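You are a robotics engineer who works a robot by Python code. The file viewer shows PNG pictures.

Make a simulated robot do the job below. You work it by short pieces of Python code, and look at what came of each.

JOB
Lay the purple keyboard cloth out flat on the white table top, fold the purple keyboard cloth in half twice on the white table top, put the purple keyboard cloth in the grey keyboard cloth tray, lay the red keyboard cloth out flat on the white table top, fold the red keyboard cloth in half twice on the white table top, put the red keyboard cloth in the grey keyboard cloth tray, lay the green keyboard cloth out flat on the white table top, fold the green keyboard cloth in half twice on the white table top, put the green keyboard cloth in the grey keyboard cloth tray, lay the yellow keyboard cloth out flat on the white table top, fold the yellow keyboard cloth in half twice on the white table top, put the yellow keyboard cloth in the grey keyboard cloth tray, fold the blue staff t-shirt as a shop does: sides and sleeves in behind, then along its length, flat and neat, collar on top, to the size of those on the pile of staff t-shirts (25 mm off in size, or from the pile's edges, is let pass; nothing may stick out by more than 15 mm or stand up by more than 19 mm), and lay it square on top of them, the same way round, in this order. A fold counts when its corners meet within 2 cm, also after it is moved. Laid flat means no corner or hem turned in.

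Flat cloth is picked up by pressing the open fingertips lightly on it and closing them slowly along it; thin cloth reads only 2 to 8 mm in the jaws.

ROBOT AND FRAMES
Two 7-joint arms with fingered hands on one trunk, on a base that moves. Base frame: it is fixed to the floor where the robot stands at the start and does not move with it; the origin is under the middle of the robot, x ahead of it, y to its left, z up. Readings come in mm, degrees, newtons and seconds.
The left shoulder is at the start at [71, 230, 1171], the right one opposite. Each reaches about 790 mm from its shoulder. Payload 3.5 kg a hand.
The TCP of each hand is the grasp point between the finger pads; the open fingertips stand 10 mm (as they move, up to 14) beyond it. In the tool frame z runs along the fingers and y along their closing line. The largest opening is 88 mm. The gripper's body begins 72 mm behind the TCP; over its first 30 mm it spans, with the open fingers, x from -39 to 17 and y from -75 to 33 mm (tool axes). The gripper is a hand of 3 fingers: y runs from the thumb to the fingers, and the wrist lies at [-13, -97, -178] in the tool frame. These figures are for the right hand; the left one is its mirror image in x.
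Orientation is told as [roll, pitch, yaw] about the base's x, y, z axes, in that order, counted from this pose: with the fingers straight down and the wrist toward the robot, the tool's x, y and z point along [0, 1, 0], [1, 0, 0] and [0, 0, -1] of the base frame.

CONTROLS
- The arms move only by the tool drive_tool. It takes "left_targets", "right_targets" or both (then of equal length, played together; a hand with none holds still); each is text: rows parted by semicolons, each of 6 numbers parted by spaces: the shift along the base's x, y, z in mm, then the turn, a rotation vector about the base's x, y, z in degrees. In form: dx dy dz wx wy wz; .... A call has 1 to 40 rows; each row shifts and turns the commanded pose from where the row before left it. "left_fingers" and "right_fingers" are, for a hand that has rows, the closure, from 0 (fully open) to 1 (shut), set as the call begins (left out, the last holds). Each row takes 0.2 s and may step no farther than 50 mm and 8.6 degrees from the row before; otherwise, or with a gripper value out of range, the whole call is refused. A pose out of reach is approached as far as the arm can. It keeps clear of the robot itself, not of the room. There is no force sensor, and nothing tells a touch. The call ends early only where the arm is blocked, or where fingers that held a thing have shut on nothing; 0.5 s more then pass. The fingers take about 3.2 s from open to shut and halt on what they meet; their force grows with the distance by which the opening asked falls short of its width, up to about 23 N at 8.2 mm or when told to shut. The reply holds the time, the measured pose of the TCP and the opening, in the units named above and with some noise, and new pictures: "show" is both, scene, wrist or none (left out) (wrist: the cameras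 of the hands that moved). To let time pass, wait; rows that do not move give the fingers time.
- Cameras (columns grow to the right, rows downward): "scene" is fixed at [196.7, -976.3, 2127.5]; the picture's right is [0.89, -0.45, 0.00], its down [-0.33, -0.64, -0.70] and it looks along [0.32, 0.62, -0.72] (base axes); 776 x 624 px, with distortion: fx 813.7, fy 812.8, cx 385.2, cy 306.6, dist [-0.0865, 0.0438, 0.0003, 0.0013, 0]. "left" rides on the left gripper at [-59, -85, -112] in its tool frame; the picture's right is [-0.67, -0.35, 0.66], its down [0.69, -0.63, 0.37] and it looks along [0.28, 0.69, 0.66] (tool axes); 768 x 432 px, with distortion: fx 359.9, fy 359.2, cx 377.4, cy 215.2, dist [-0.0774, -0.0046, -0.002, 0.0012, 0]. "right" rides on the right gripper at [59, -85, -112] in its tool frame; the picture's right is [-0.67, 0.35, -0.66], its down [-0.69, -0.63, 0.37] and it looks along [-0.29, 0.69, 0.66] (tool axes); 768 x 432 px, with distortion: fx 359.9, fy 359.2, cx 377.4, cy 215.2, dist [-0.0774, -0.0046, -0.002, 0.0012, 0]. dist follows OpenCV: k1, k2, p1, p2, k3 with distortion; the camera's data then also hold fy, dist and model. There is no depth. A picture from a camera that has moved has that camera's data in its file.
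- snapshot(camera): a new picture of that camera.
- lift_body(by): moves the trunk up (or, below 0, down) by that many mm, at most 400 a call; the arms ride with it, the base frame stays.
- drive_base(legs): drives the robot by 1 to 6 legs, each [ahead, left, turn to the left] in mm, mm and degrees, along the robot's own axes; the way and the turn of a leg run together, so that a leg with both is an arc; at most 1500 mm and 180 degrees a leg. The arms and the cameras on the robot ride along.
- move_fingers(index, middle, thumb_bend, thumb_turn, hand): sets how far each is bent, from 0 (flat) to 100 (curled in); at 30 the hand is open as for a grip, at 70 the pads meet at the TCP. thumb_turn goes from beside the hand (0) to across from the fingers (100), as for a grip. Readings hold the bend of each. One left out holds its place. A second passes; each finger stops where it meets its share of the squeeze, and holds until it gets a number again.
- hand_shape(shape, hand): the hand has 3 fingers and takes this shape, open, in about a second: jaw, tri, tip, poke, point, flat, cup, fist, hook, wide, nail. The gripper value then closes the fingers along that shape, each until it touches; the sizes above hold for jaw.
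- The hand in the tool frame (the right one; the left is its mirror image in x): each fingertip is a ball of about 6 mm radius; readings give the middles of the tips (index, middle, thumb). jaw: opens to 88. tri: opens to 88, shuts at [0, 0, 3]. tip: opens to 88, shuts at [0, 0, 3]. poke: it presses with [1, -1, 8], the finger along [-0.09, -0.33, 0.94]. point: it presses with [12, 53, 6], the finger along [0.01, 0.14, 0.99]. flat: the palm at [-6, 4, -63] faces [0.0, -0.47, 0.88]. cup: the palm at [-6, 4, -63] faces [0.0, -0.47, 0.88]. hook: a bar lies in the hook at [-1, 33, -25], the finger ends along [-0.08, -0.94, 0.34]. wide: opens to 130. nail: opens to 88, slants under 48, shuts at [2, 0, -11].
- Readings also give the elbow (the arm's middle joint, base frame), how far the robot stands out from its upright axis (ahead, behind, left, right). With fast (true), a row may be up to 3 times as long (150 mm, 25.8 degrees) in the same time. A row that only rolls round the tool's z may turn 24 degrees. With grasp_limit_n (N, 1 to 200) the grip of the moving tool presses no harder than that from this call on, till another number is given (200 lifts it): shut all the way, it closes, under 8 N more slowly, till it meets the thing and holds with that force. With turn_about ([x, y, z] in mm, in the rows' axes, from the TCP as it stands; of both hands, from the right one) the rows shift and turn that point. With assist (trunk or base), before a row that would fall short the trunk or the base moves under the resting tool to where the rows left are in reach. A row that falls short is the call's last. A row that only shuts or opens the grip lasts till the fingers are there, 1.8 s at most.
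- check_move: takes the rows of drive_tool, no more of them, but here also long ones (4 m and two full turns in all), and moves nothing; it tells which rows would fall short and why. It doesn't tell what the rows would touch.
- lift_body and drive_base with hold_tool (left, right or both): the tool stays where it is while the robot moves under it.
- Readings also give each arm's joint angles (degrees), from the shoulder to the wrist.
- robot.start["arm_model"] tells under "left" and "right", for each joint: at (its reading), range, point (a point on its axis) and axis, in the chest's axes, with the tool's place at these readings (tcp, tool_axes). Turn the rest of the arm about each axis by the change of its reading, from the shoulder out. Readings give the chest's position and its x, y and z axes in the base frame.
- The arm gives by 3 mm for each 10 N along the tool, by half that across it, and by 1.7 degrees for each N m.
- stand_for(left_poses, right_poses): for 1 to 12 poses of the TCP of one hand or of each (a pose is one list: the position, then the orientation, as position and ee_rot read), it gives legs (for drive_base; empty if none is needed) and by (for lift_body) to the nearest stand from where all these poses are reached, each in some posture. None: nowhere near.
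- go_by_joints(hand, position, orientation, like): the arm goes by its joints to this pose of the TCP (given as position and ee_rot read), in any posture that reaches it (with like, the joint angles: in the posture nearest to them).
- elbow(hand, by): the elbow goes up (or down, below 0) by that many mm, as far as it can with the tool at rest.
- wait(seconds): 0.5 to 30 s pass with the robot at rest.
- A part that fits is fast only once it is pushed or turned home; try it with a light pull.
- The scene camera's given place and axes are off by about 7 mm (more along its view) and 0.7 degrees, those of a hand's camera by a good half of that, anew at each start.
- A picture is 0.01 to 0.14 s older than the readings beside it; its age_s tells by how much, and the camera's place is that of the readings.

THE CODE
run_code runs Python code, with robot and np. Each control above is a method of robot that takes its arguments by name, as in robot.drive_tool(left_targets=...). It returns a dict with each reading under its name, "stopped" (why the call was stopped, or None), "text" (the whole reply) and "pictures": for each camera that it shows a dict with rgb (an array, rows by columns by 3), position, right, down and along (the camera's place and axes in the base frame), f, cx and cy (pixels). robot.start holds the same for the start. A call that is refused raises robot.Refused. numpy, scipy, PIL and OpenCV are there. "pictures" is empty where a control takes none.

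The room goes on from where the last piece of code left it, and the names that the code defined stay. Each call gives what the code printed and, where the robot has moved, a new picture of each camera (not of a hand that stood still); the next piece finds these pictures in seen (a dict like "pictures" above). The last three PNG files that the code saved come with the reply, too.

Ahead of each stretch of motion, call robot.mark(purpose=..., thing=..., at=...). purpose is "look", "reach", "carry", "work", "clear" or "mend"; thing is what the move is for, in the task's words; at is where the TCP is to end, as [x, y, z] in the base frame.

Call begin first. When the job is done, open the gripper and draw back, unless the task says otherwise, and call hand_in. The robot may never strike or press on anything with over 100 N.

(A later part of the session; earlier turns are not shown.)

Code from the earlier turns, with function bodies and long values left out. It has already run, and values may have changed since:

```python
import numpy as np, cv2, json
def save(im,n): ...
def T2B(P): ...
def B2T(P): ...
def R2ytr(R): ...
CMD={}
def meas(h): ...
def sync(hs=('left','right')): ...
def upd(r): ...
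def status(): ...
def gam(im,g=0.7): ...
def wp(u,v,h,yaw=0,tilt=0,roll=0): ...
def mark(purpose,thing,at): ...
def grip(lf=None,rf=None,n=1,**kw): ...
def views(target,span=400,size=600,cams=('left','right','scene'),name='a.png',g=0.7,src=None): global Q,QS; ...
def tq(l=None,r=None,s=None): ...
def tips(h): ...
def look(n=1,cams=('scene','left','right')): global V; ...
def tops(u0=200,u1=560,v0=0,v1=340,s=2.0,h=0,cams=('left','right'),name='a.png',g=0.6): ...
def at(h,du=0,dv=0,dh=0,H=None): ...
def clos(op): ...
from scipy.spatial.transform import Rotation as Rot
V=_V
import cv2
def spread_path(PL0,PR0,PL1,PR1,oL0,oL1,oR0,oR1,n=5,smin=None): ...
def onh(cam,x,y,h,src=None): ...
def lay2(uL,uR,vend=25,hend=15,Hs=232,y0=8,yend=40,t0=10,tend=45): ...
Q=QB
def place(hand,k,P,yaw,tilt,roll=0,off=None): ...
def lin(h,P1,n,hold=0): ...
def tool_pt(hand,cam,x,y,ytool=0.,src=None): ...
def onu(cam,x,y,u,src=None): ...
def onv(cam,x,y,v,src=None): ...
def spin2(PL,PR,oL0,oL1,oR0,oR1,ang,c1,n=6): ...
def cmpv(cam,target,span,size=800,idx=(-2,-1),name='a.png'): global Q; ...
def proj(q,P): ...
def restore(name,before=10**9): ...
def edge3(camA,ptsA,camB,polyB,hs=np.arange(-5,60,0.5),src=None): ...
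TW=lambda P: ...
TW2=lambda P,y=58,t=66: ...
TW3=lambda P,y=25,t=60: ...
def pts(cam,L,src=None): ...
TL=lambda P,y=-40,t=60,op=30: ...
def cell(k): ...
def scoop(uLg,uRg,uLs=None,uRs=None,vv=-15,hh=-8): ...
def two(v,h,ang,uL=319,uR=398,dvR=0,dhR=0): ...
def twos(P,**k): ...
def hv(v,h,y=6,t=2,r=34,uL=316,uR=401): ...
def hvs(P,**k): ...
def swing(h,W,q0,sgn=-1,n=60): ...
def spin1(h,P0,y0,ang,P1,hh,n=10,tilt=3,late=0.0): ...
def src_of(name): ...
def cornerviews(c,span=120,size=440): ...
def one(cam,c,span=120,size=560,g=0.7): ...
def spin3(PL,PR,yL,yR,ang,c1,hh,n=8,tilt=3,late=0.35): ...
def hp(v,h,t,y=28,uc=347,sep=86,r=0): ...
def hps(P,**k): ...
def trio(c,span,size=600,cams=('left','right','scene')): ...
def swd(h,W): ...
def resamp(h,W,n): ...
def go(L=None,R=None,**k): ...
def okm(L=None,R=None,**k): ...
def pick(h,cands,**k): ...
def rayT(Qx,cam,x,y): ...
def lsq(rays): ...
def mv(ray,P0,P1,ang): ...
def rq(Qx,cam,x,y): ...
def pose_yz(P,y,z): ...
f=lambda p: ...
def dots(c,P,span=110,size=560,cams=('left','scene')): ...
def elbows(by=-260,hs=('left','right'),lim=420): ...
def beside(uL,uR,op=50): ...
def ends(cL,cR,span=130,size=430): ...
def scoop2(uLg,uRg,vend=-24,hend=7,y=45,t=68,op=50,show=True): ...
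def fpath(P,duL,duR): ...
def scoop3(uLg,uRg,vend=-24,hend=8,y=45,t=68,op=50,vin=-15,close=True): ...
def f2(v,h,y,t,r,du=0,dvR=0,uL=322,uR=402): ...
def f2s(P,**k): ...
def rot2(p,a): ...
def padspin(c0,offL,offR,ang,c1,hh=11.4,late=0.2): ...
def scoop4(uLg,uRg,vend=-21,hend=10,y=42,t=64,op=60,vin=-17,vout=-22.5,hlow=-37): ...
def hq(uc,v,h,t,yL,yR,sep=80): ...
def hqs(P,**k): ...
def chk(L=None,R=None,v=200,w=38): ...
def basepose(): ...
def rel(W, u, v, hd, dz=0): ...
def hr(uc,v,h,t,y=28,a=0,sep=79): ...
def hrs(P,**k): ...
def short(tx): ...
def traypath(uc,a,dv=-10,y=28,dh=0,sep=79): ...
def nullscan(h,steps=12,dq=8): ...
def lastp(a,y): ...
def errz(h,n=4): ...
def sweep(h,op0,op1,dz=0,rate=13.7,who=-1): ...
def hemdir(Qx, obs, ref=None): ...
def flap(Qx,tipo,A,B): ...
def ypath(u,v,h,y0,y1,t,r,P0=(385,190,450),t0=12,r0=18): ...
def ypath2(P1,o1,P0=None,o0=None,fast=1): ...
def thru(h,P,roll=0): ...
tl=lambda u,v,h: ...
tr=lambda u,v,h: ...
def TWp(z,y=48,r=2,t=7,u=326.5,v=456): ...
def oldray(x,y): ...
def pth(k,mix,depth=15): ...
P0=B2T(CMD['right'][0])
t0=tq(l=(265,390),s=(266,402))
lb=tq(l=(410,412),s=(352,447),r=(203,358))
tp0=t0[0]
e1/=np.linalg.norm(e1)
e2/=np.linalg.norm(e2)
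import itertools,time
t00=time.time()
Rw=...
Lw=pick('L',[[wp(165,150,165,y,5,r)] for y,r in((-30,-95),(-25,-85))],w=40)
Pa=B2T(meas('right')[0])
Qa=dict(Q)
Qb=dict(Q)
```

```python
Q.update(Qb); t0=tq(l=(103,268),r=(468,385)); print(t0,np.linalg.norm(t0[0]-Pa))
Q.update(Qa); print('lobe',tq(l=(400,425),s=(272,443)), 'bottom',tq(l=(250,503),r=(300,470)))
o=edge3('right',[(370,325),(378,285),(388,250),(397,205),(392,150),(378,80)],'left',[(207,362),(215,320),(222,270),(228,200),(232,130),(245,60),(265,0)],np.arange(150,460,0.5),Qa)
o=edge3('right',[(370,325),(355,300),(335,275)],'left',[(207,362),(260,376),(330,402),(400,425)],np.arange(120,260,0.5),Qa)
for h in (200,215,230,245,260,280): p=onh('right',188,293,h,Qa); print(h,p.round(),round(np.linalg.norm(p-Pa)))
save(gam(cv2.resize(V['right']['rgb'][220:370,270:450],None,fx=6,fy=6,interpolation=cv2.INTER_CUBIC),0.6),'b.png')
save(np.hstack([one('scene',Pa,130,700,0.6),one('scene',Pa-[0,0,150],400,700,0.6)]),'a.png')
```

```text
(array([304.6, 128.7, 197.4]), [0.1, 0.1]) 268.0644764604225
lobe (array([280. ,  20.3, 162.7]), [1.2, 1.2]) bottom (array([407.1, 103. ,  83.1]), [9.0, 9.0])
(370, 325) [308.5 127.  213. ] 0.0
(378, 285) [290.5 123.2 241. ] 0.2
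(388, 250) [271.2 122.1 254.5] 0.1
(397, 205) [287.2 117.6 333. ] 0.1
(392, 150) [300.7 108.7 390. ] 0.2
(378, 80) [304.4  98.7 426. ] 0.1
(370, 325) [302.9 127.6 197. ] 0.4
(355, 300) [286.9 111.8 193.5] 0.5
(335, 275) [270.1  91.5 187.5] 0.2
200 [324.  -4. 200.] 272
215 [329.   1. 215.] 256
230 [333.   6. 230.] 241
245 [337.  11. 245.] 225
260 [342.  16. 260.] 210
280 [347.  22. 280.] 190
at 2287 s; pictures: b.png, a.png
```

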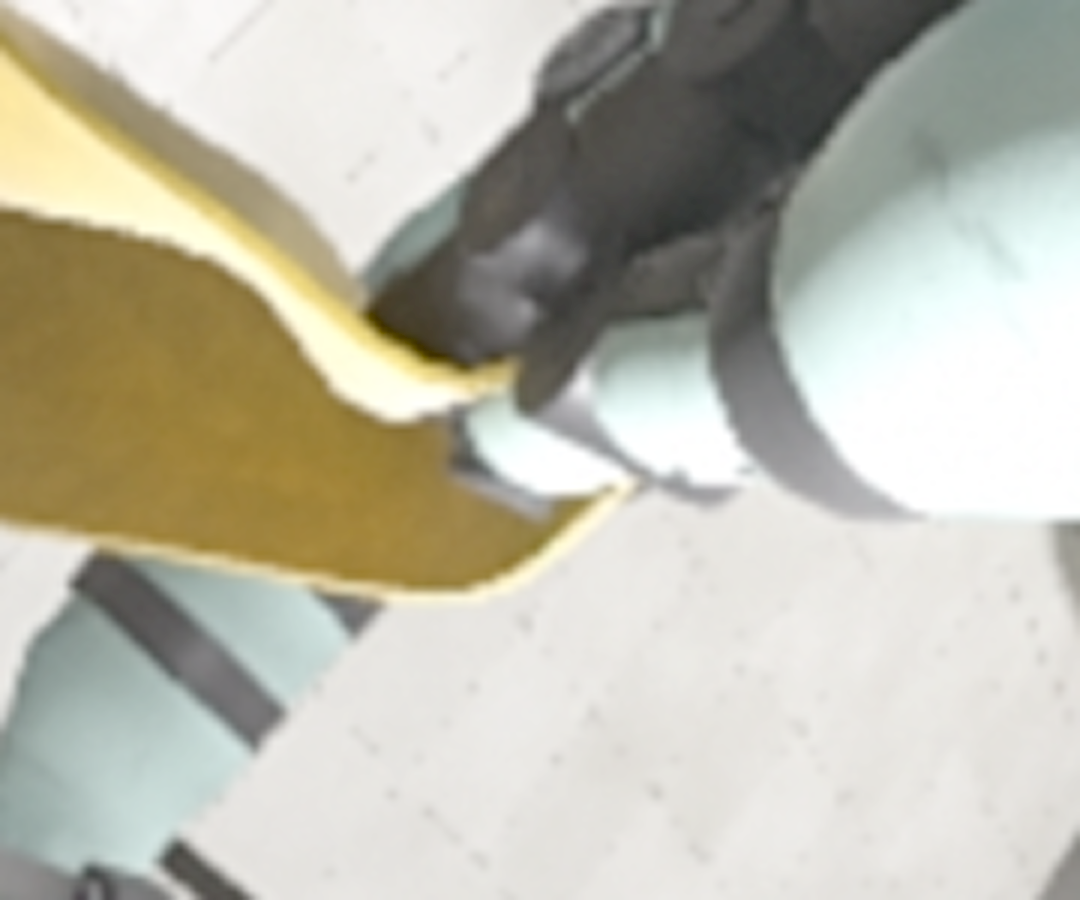

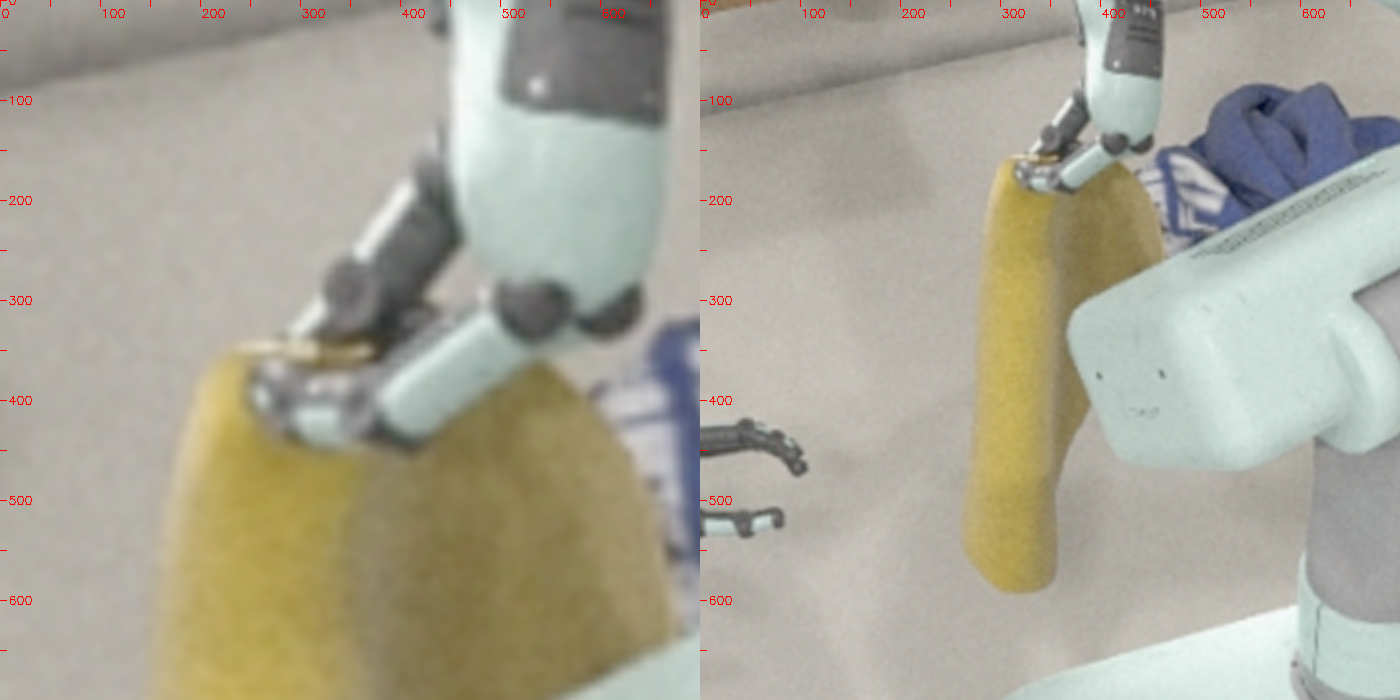

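```python
sync(); mark('work','yellow keyboard cloth',(345,130,450))
Rw=pick('R',[ypath2(P,o,o0=(172,-20,-30),fast=1) for P,o in (((345,130,450),(82,-20,-30)),((345,100,450),(82,-20,-30)),((330,80,450),(85,-18,-30)))],w=32)
Lw=pick('L',[[wp(150,125,190,-15,5,-95),wp(150,100,205,y,5,r)] for y,r in((0,-100),(-8,-90))],w=40)
go(R=Rw,L=Lw,w=30); upd(robot.wait(seconds=5)); look(1); status()
Pa=B2T(meas('right')[0])
views(Pa-[0,0,220],380,590,cams=('left','right','scene'),name='a.png',g=0.6); Qa=dict(Q)
views(Pa-[50,15,225],170,590,cams=('left','right','scene'),name='b.png',g=0.55); Qb=dict(Q)
```

```text
left T [150.2  99.9 205.6] ytr [  -0.1    4.6 -100. ] open 32.9 err [ 0.2 -0.1  0.6] elbow [  17.9 -276.2  115. ] q [  2.  14.  11. 105. 128. -69.  31.]
right T [345.8 130.6 450.4] ytr [ 82.2 -20.  -30.1] open 0.0 err [0.8 0.6 0.4] elbow [634.7  13.1 525. ] q [ 106.   41.  -53.  100.  122. -113.   24.]
t 2296.0 base [ 337.1 -325.4] 0.1 chest [ 332.9 -324.8  410.4] bow 5.6 [-267.0, 188.0] stopped None
at 2296 s; pictures: scene, right, left, a.png, b.png
```

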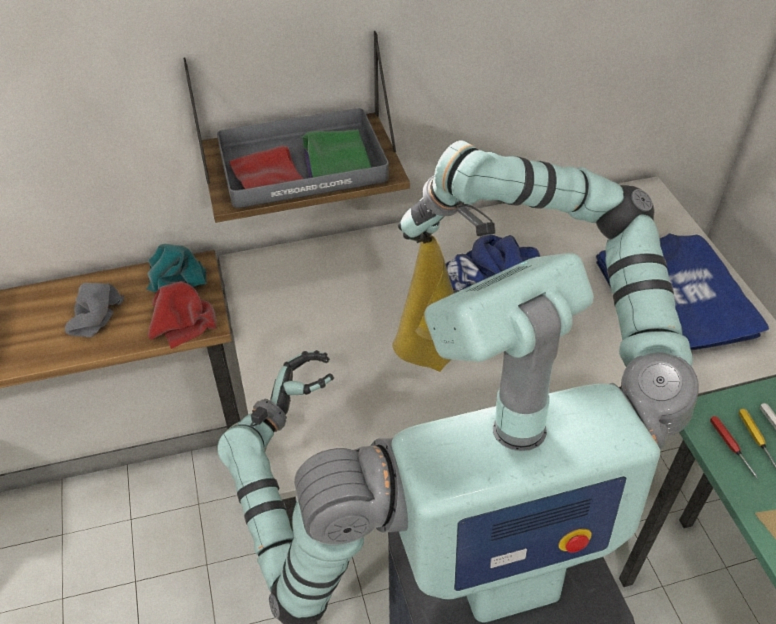

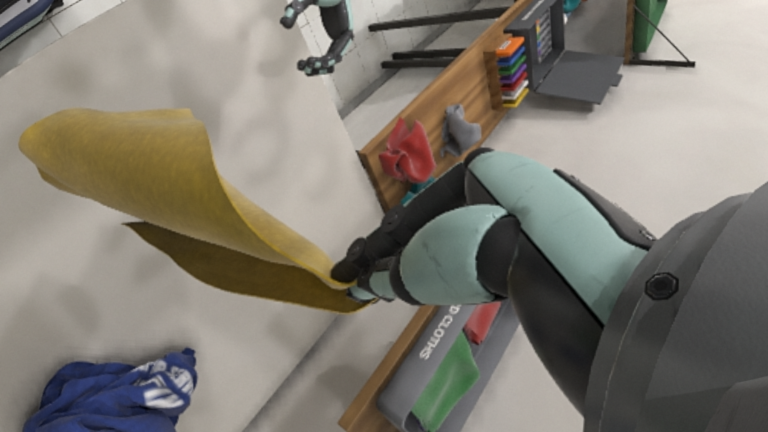

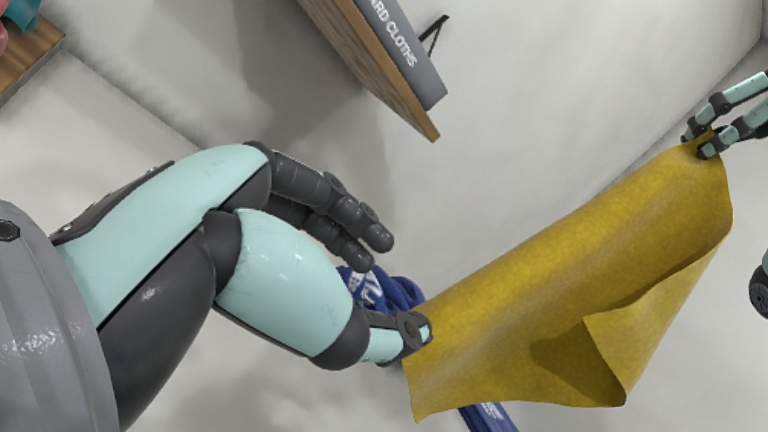

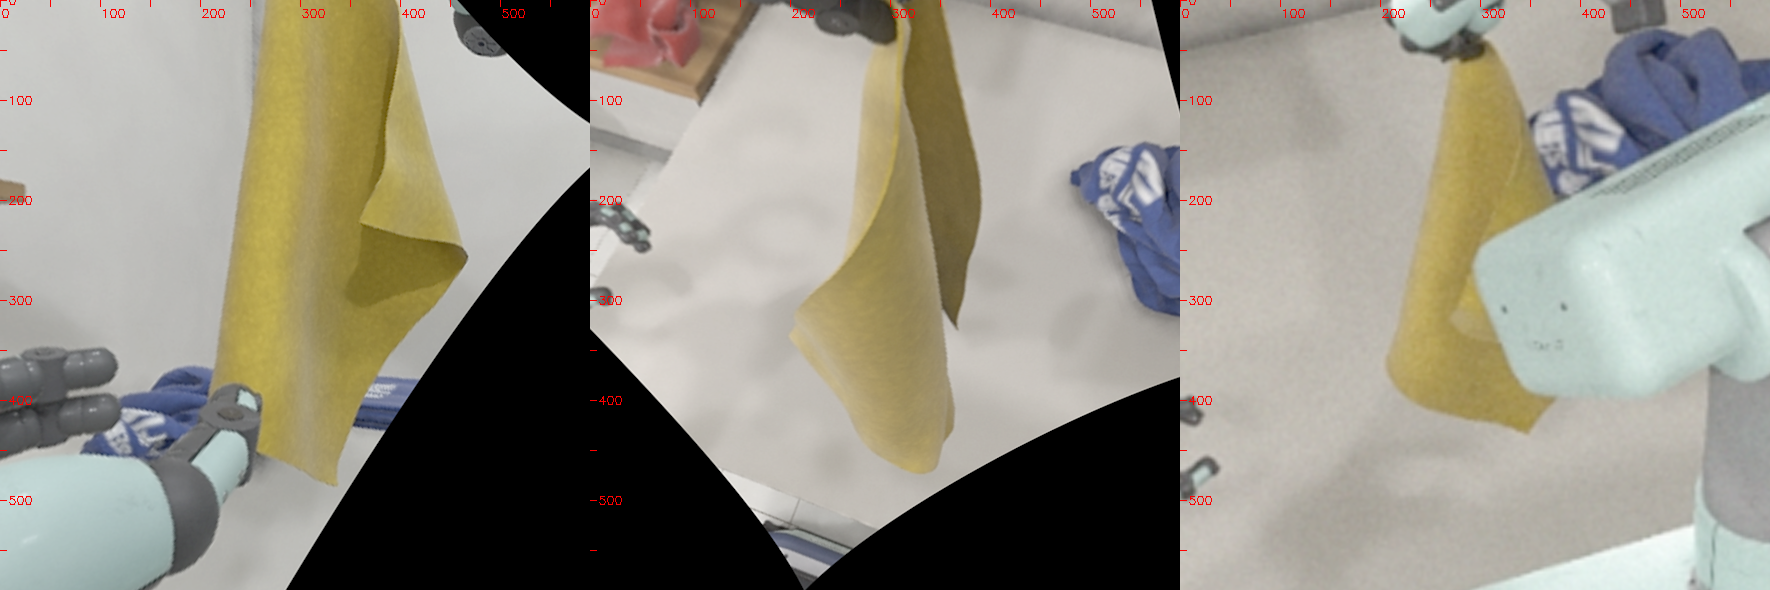

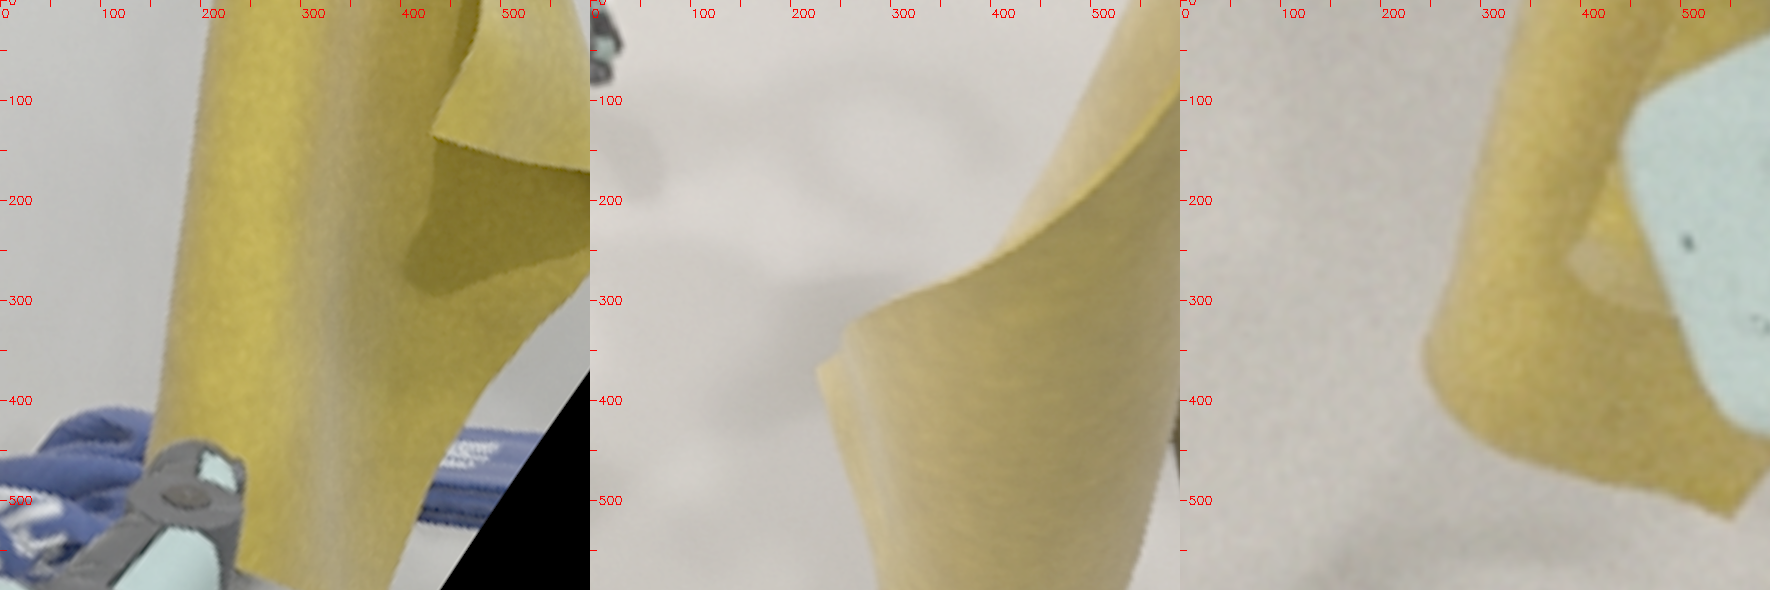

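```python
Q.update(Qb); print(tq(l=(432,135),r=(255,325)),tq(l=(432,135),r=(255,325),s=(400,240)))
tp=tq(l=(432,135),r=(255,325))[0]
o=edge3('left',[(445,108),(460,80),(472,50),(478,0)],'right',[(255,325),(300,300),(400,255),(500,190),(590,85)],np.arange(200,380,0.5),Qb)
u2=o[1]-tp; u2/=np.linalg.norm(u2)
Q.update(Qa); print('inner lobe',tq(l=(467,255),r=(335,472)),'bottom corner',tq(l=(337,487),r=(200,337),s=(348,432)))
o2=edge3('left',[(380,229),(400,234),(430,241)],'right',[(207,305),(225,360),(260,430),(300,462),(335,472)],np.arange(150,300,0.5),Qa)
print(tp,u2)
```

```text
(array([309.1,  83.6, 272.8]), [4.8, 4.8]) (array([313.3,  83.7, 275.1]), [5.0, 6.2, 3.6])
(445, 108) [312.4  75.9 279. ] 45.6
(460, 80) [314.2  72.  287. ] 53.9
(472, 50) [318.   69.4 296. ] 57.7
(478, 0) [321.6  68.6 311. ] 46.3
inner lobe (array([402.1,  31.3, 257.2]), [3.1, 3.1]) bottom corner (array([317.4,  89.9, 141.4]), [18.9, 42.8, 48.6])
(380, 229) [323.   70.7 268.5] 4.0
(400, 234) [335.9  61.7 266.5] 1.0
(430, 241) [349.2  46.3 263. ] 3.7
[309.1  83.6 272.8] [ 0.3 -0.6  0.7]
at 2296 s; pictures: none, as the robot has not moved
```

```python
upd(robot.wait(seconds=2)); look(1)
views((312,80,272),110,590,cams=('left','right','scene'),name='a.png',g=0.55); Qc=dict(Q)
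def epi(Qx,c0,p,c1,hs):
    return [(h,proj(Qx[c1],np.array([T2B(onh(c0,*p,h,Qx))]))[0].round()) for h in hs]
for u in range(280,345,10):
    p=onu('left',432,135,u,Qb); print(p.round(),[proj(Qc[c],np.array([T2B(p)]))[0].round() for c in ('left','right','scene')])
```

```text
[280.  72. 268.] [array([297., 298.]), array([154., 212.]), array([145., 383.])]
[290.  74. 269.] [array([297., 298.]), array([196., 238.]), array([192., 356.])]
[300.  77. 270.] [array([297., 298.]), array([240., 265.]), array([240., 330.])]
[310.  79. 271.] [array([297., 298.]), array([284., 292.]), array([286., 304.])]
[320.  82. 272.] [array([297., 298.]), array([330., 320.]), array([333., 278.])]
[330.  84. 274.] [array([297., 298.]), array([376., 348.]), array([379., 252.])]
[340.  87. 275.] [array([297., 298.]), array([424., 377.]), array([426., 225.])]
at 2298 s; pictures: scene, a.png
```

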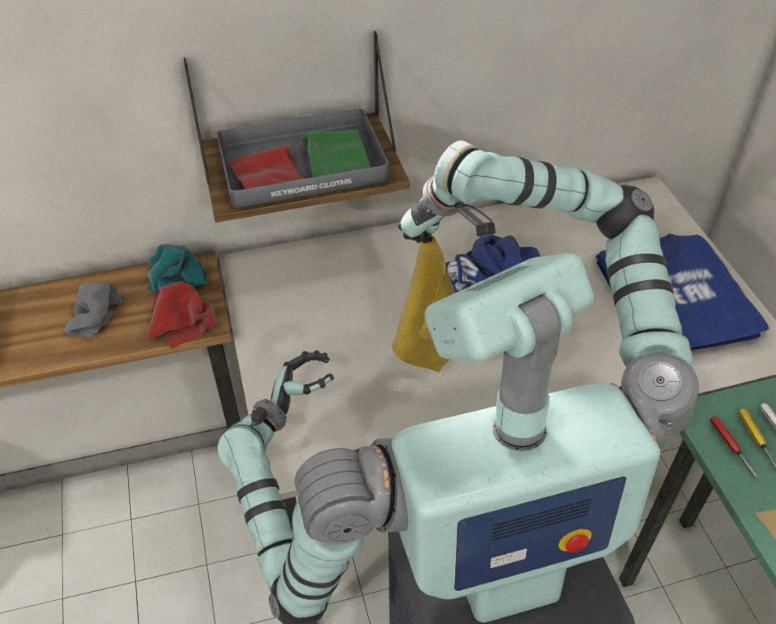

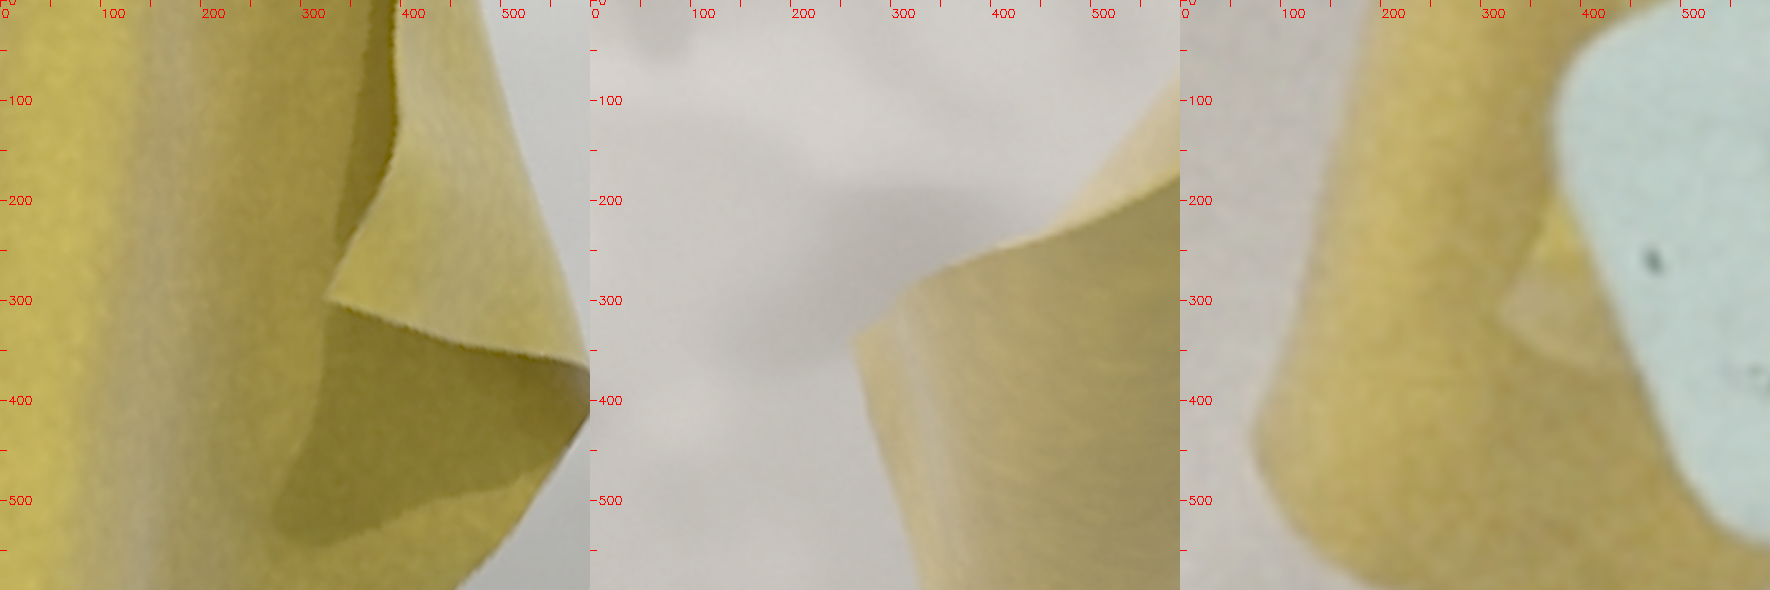

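```python
Q.update(Qc)
print(tq(l=(325,299),r=(265,337),s=(315,315)),tq(l=(325,299),r=(312,288),s=(315,315)),tq(l=(325,299),r=(265,337)),tq(l=(325,299),s=(315,315)))
HS=np.arange(240,340,0.25)
o=edge3('left',[(345,265),(365,228),(385,188),(397,140)],'right',[(265,337),(312,288),(370,255),(450,235),(590,175)],HS,Qc)
o2=edge3('left',[(370,312),(420,331),(470,343),(530,355)],'right',[(265,337),(280,410),(305,500),(330,590)],HS,Qc)
print(flap(Qc,{'left':(325,299),'right':(265,337),'scene':(315,315)},{'left':(420,331),'right':(290,450),'scene':(400,368)},{'left':(365,228),'right':(312,288),'scene':(365,225)}))
# sway statistics
xs=[]
for i in range(8):
    r=robot.snapshot(camera='left'); time.sleep(0.13)
    look(1); im=one('left',(312,80,272),60,220,0.55); xs.append(im)
save(np.hstack(xs),'a.png')
```

```text
(array([313.9,  73.1, 271.4]), [1.6, 2.5, 1.1]) (array([314.3,  78. , 271.4]), [3.1, 5.4, 2.6]) (array([313.6,  72.6, 270.7]), [2.0, 2.0]) (array([314.2,  74.7, 271.3]), [0.0, 0.0])
(345, 265) [315.1  71.1 277.8] 4.4
(365, 228) [317.5  67.7 285. ] 3.0
(385, 188) [320.2  64.4 293. ] 10.4
(397, 140) [322.8  62.5 302.8] 10.5
(370, 312) [319.5  67.3 269.2] 2.3
(420, 331) [333.8  60.2 266.8] 1.6
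(470, 343) [349.4  52.5 265.5] 2.8
(530, 355) [358.4  41.2 263.5] 49.1
tip [313.9  73.1 271.4] [1.6, 2.5, 1.1] u1 [ 0.8 -0.6 -0.3] [1.3 1.1 0.2] u2 [-0.2  0.4 -0.9] [1.5 0.9 0.1] ang 97 n [0.6 0.8 0.2] b [ 0.4 -0.1 -0.9]
(array([313.9,  73.1, 271.4]), array([ 0.8, -0.6, -0.3]), array([-0.2,  0.4, -0.9]), array([0.6, 0.8, 0.2]), array([ 0.4, -0.1, -0.9]))
at 2298 s; pictures: a.png
```

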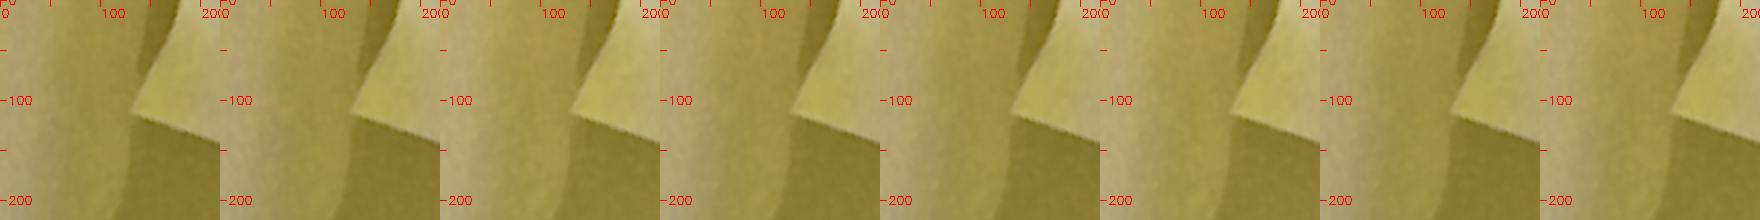

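```python
sync(); tp=np.array([314,74.,271.3]); u1=np.array([.83,-.53,-.17]); u2=np.array([.25,-.37,.89]); y=np.array([.55,.81,.18]); bs=(u1+u2)/np.linalg.norm(u1+u2)
gp=tp+16.5*bs; mark('reach','yellow keyboard cloth',gp)
def lp(k,yy):
    z=u1*k+bs*(1-k); z/=np.linalg.norm(z); g=gp-2*z
    return [pose_yz(g-85*z-22*yy,yy,z),pose_yz(g-32*z,yy,z),pose_yz(g,yy,z)]
Lw=pick('L',[lp(k,yy) for k,yy in ((0.55,y),(0.75,y),(0.75,np.array([.45,.88,.1])))],w=40)
go(L=Lw[:2],v=110,lf=clos(28),w=40); look(1); a=dots(gp,[tp,gp],cams=('left','right'))
go(L=Lw[2],v=40,hold=2); look(1); b=dots(gp,[tp,gp],cams=('left','right')); status(); print(tips('left'))
save(np.hstack([a,b]),'a.png')
```

```text
left T [323.5  66.3 277.6] ytr [-34.1  10.5 -97. ] open 26.7 err [-0.2  0.5 -1. ] elbow [  42.4 -168.9  133. ] q [ 22.  13. -10. 103. 130. -77.  39.]
right T [346.2 130.7 450.3] ytr [ 82.2 -19.9 -30.1] open 0.0 err [ 0.4  0.1 -0.1] elbow [635.7  13.3 525. ] q [ 106.   41.  -53.  100.  122. -113.   24.]
t 2302.3 base [ 337.1 -325.4] 0.1 chest [ 333.3 -324.5  411.1] bow 5.6 [-267.0, 188.0] stopped None
[[337.1  79.8 286.7]
 [339.5  80.9 273.5]
 [313.6  47.3 273.7]]
at 2302 s; pictures: scene, left, a.png
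```

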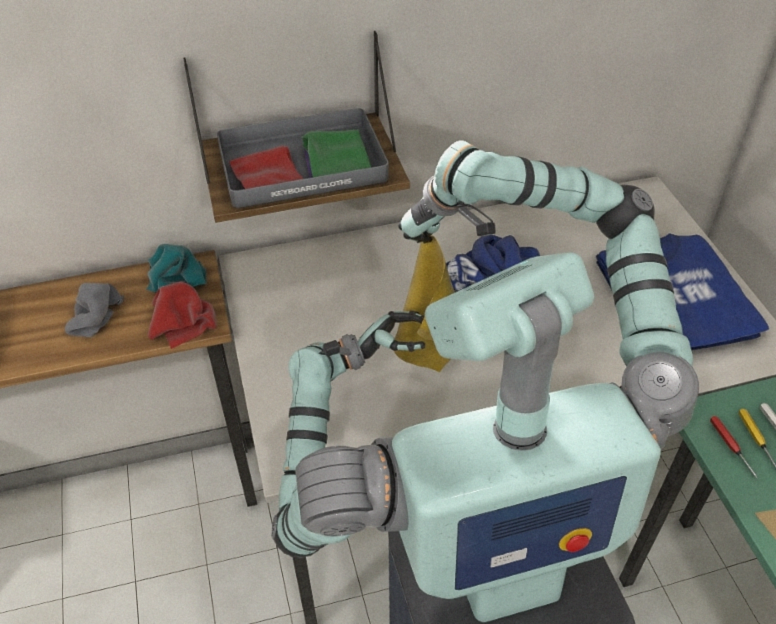

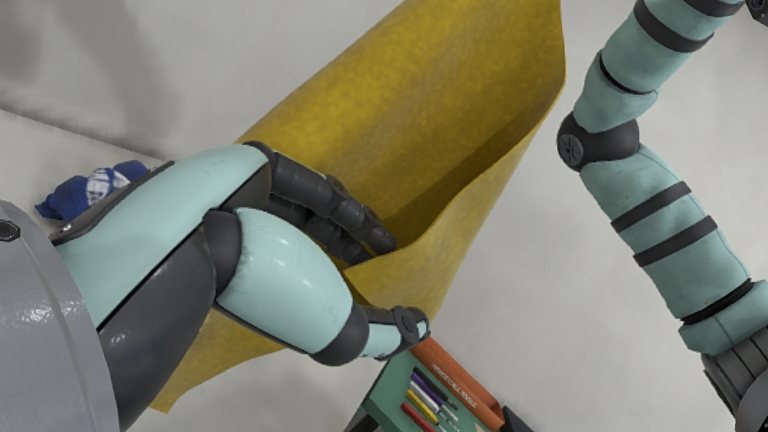

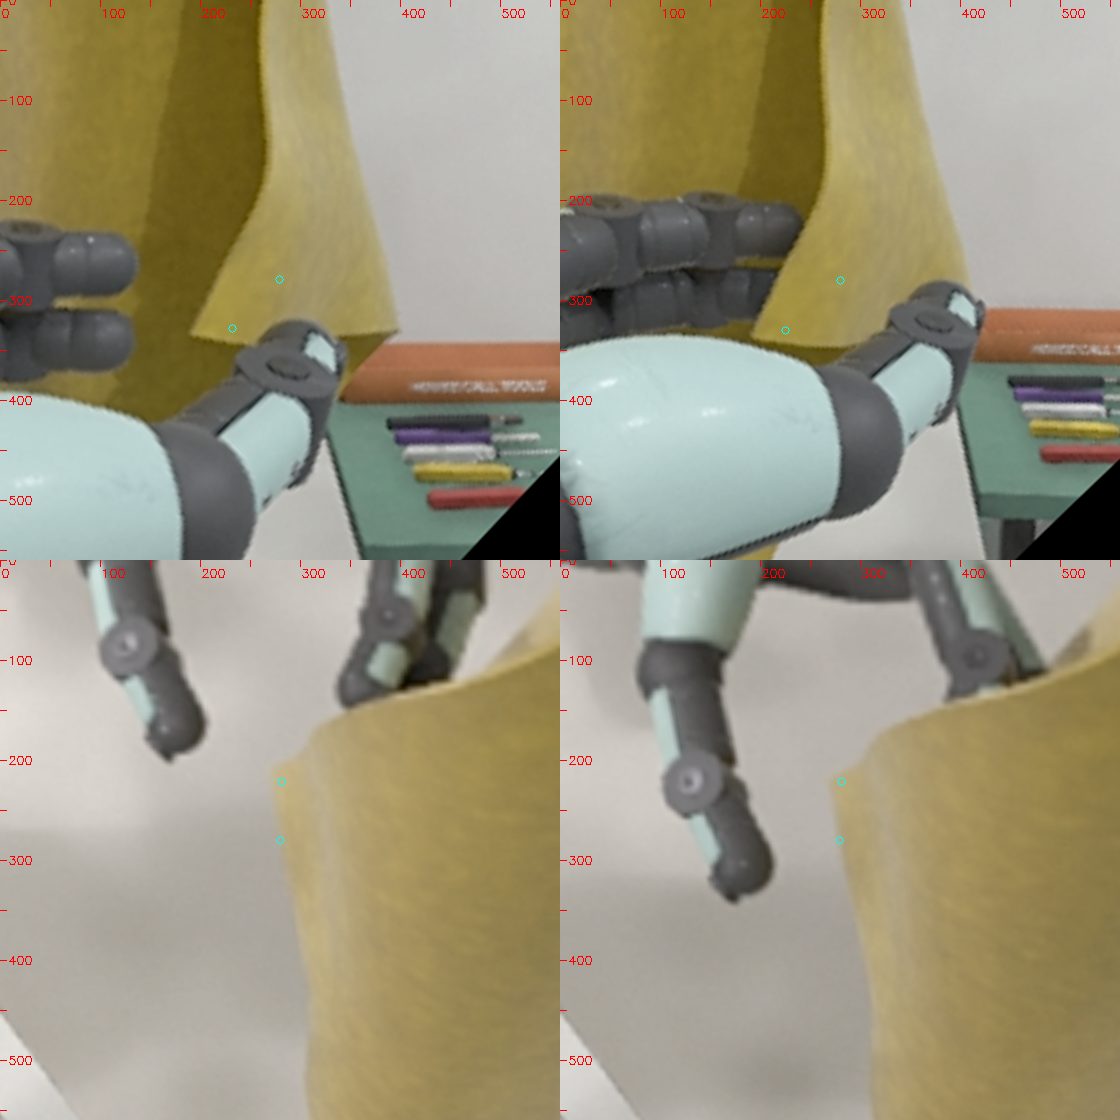

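```python
go(L=at('left',0,3.5,0),v=20); grip(lf=1.0); look(1); a=dots(gp,[tp,B2T(meas('left')[0])],cams=('left','right')); save(a,'a.png')
sync(); PL0=B2T(CMD['left'][0]); PR0=B2T(CMD['right'][0]); print(np.linalg.norm(PL0-PR0))
mark('work','yellow keyboard cloth',(438,270,345))
oL0=R2ytr(CMD['left'][1]); oR0=R2ytr(CMD['right'][1])
for oR1,vv in (((8,10,20),270),((15,10,20),260),((22,12,20),250)):
    L,R=spread_path(PL0,PR0,(242,vv,345),(438,vv,345),oL0,(-8,10,-14),oR0,oR1,n=6,smin=188)
    ok,n,tx=chk(L,R,v=150,w=40); print(ok,n,'' if ok else short(tx))
    if ok: break
if ok:
    go(L=L,R=R,w=38,v=150); robot.wait(seconds=1.5); look(3); status()
    views((340,270,215),420,600,name='b.png')
```

```text
184.16031059921625
True 14 
left T [242.6 270.2 344.2] ytr [ -8.4   9.8 -13.9] open 0.0 err [ 0.6  0.2 -0.8] elbow [-11.2  -0.3 332. ] q [  67.   36.  -26.   97.   77. -102.   76.]
right T [437.3 270.3 344.2] ytr [ 7.9 10.  20. ] open 0.0 err [-0.7  0.3 -0.8] elbow [742.7 -19.5 414. ] q [ 77.  56. -50.  98.  84. -72.  78.]
t 2308.9 base [ 337.1 -325.4] 0.1 chest [ 333.9 -323.6  411.2] bow 5.6 [-267.0, 188.0] stopped None
at 2311 s; pictures: scene, right, left, a.png, b.png
```

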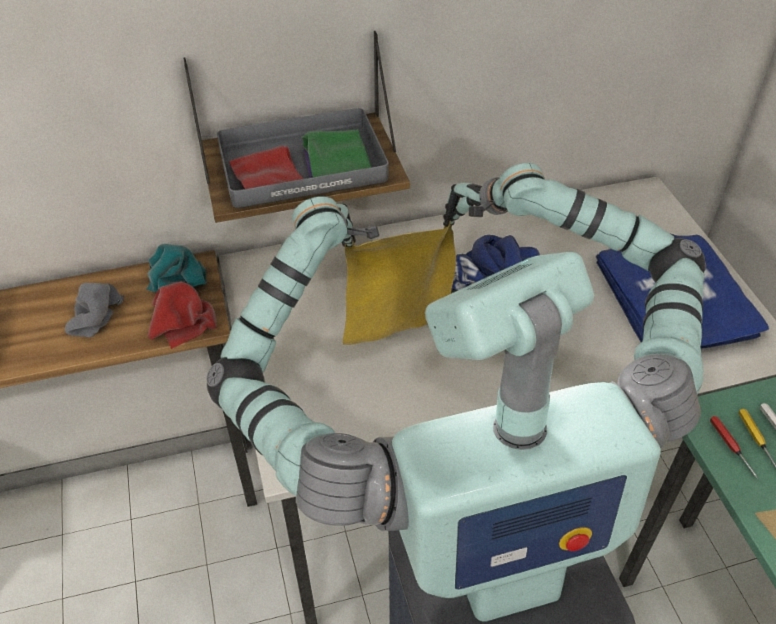

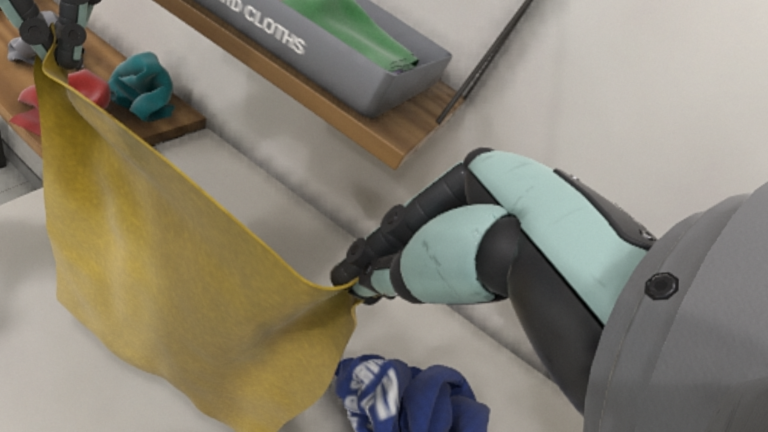

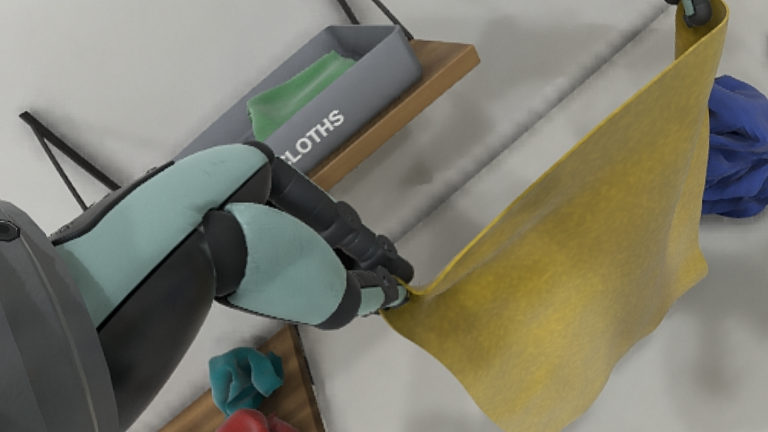

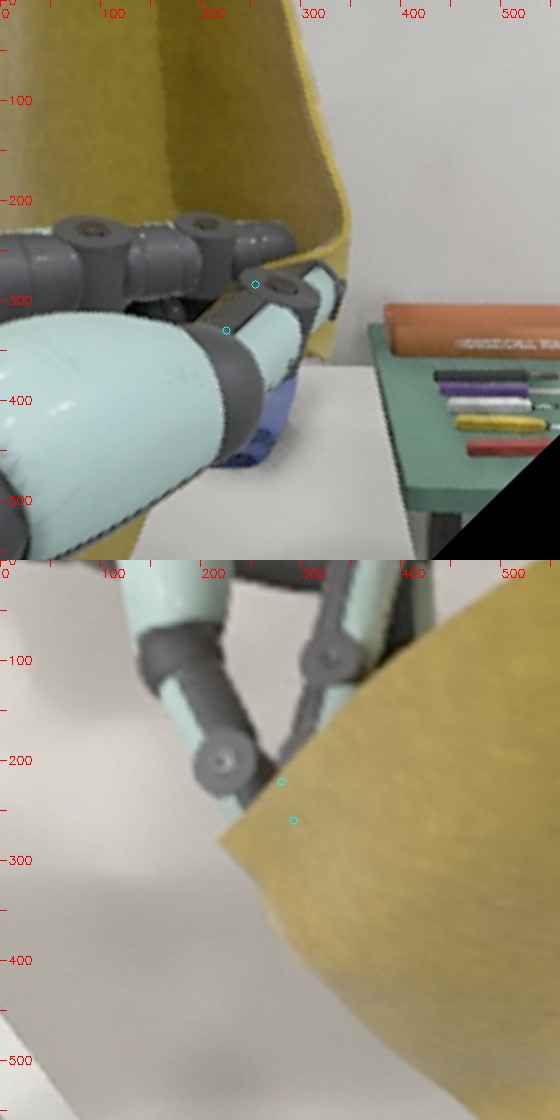

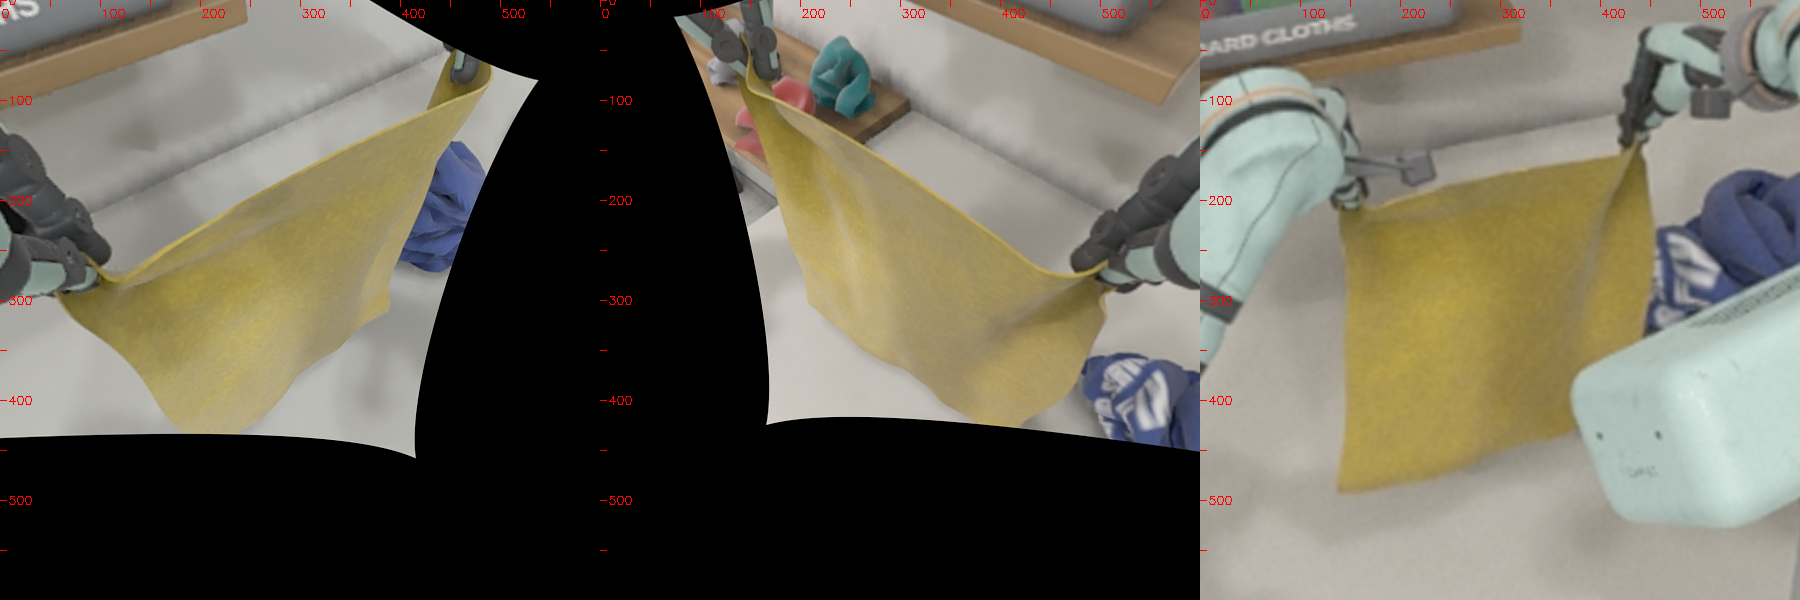

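```python
bl=tq(r=(208,300),s=(140,490)); br=tq(l=(390,310),r=(395,425)); print(bl,br)
drop=344.2-bl[0][2]; print(drop)
Hs=float(np.clip(drop-8,250,280))
sync(); mark('work','yellow keyboard cloth',(436,36,15))
L,R=lay2(238,436,vend=36,hend=15,Hs=Hs,y0=12)
print([B2T(w[0]).round() for w in R])
elbows(); sync()
if go(L=L,R=R,check=True):
    go(L=L,R=R,v=130); look(3); status()
    tops(170,510,-10,340,1.7,1,cams=['left','right','scene'],name='a.png')
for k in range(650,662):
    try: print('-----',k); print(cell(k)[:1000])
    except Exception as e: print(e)
```

```text
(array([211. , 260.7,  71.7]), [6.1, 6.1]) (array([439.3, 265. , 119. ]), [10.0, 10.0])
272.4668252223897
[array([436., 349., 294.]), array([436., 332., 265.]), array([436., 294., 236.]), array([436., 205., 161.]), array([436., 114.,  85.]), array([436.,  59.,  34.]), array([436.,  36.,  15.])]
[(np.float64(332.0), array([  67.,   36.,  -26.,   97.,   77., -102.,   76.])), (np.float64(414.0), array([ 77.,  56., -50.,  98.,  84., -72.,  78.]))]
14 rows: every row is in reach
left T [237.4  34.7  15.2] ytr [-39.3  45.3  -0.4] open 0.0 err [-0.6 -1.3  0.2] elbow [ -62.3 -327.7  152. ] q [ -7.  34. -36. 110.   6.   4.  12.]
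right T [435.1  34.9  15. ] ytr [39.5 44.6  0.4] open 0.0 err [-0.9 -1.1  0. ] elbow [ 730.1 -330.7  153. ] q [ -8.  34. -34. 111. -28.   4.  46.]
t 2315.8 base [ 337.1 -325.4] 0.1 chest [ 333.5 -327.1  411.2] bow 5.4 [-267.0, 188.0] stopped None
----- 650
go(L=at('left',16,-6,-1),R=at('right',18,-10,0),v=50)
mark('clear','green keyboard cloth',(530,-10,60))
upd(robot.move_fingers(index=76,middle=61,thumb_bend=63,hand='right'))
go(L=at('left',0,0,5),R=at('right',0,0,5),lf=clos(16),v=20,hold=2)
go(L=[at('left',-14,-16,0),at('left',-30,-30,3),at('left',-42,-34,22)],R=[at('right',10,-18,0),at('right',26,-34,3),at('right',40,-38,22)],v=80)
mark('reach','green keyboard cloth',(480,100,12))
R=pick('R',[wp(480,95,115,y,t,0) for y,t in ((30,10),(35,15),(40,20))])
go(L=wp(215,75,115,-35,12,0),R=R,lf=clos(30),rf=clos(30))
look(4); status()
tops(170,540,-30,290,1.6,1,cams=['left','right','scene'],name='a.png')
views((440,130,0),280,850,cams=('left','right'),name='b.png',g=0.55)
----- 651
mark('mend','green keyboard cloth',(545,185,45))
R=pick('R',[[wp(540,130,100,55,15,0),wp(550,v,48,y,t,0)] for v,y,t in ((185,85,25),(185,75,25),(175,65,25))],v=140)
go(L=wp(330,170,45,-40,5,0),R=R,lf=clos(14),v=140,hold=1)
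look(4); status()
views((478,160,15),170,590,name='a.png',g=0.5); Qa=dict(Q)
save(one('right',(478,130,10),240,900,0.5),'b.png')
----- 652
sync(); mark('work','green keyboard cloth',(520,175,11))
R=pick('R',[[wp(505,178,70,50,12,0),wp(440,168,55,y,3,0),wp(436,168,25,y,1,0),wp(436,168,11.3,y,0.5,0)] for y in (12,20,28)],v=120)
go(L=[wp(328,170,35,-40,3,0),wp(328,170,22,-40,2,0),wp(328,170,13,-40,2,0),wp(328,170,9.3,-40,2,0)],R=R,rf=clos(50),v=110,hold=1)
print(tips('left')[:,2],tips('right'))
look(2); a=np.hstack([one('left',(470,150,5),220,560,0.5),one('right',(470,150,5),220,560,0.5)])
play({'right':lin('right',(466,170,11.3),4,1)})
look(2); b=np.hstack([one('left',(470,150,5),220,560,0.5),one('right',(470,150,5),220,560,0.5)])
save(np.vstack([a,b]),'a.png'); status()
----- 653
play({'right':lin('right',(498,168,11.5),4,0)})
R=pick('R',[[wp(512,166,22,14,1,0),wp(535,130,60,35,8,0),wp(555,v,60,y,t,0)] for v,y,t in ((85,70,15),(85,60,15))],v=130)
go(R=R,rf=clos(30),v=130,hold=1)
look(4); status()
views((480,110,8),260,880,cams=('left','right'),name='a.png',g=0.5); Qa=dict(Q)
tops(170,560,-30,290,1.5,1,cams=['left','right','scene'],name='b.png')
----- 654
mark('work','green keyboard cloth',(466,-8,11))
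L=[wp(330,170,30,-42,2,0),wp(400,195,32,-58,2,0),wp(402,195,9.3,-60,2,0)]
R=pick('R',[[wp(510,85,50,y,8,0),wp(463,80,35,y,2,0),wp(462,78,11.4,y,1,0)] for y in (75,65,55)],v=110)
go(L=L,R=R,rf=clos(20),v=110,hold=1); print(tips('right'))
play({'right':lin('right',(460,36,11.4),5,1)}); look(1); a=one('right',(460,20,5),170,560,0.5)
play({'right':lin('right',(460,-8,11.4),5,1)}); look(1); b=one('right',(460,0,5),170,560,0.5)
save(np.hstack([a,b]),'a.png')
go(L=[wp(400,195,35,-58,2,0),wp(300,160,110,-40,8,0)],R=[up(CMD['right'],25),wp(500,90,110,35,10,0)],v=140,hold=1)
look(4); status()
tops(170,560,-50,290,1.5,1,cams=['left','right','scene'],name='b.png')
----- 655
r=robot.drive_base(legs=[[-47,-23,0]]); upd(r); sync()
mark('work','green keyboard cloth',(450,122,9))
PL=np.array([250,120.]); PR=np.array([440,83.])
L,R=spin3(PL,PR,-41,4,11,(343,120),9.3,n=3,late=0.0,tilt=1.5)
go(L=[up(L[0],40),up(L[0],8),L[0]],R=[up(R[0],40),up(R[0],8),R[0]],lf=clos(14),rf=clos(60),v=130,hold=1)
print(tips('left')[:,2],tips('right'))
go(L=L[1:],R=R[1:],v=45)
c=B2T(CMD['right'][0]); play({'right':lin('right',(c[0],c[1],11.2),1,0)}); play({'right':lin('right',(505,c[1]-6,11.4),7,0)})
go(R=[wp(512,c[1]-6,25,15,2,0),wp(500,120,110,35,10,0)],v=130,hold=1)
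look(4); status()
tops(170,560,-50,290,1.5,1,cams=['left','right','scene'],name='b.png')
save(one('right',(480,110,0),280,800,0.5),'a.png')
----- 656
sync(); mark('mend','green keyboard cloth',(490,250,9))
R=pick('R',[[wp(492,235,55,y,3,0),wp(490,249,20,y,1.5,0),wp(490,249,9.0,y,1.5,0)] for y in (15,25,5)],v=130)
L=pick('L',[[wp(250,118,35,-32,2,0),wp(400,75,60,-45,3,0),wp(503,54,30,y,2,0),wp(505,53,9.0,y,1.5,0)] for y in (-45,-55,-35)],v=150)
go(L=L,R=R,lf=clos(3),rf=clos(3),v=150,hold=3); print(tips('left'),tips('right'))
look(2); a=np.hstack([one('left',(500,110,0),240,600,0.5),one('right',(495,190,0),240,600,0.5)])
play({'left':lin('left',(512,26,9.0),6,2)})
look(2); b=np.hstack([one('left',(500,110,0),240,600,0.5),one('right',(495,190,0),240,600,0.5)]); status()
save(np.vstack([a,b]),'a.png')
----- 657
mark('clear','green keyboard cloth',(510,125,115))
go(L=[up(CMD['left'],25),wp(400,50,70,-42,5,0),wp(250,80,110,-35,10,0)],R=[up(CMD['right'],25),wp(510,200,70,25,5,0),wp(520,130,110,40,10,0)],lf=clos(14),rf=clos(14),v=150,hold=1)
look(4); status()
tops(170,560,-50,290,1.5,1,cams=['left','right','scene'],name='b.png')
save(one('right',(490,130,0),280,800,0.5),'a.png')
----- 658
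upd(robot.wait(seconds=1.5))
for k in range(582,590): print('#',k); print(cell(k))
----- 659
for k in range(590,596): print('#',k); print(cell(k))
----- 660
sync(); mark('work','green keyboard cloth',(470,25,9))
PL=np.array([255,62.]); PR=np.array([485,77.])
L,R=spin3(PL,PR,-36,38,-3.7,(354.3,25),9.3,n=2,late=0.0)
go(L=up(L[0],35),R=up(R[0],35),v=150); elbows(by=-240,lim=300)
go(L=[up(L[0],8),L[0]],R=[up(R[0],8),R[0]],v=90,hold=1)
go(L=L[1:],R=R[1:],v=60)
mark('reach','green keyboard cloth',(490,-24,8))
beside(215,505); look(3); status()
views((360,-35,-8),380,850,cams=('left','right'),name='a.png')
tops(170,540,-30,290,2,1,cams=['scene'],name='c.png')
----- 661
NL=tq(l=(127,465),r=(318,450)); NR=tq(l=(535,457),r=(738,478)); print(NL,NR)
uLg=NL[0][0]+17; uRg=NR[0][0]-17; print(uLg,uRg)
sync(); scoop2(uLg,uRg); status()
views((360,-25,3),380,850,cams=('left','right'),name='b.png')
at 2316 s; pictures: scene, right, left, a.png
```

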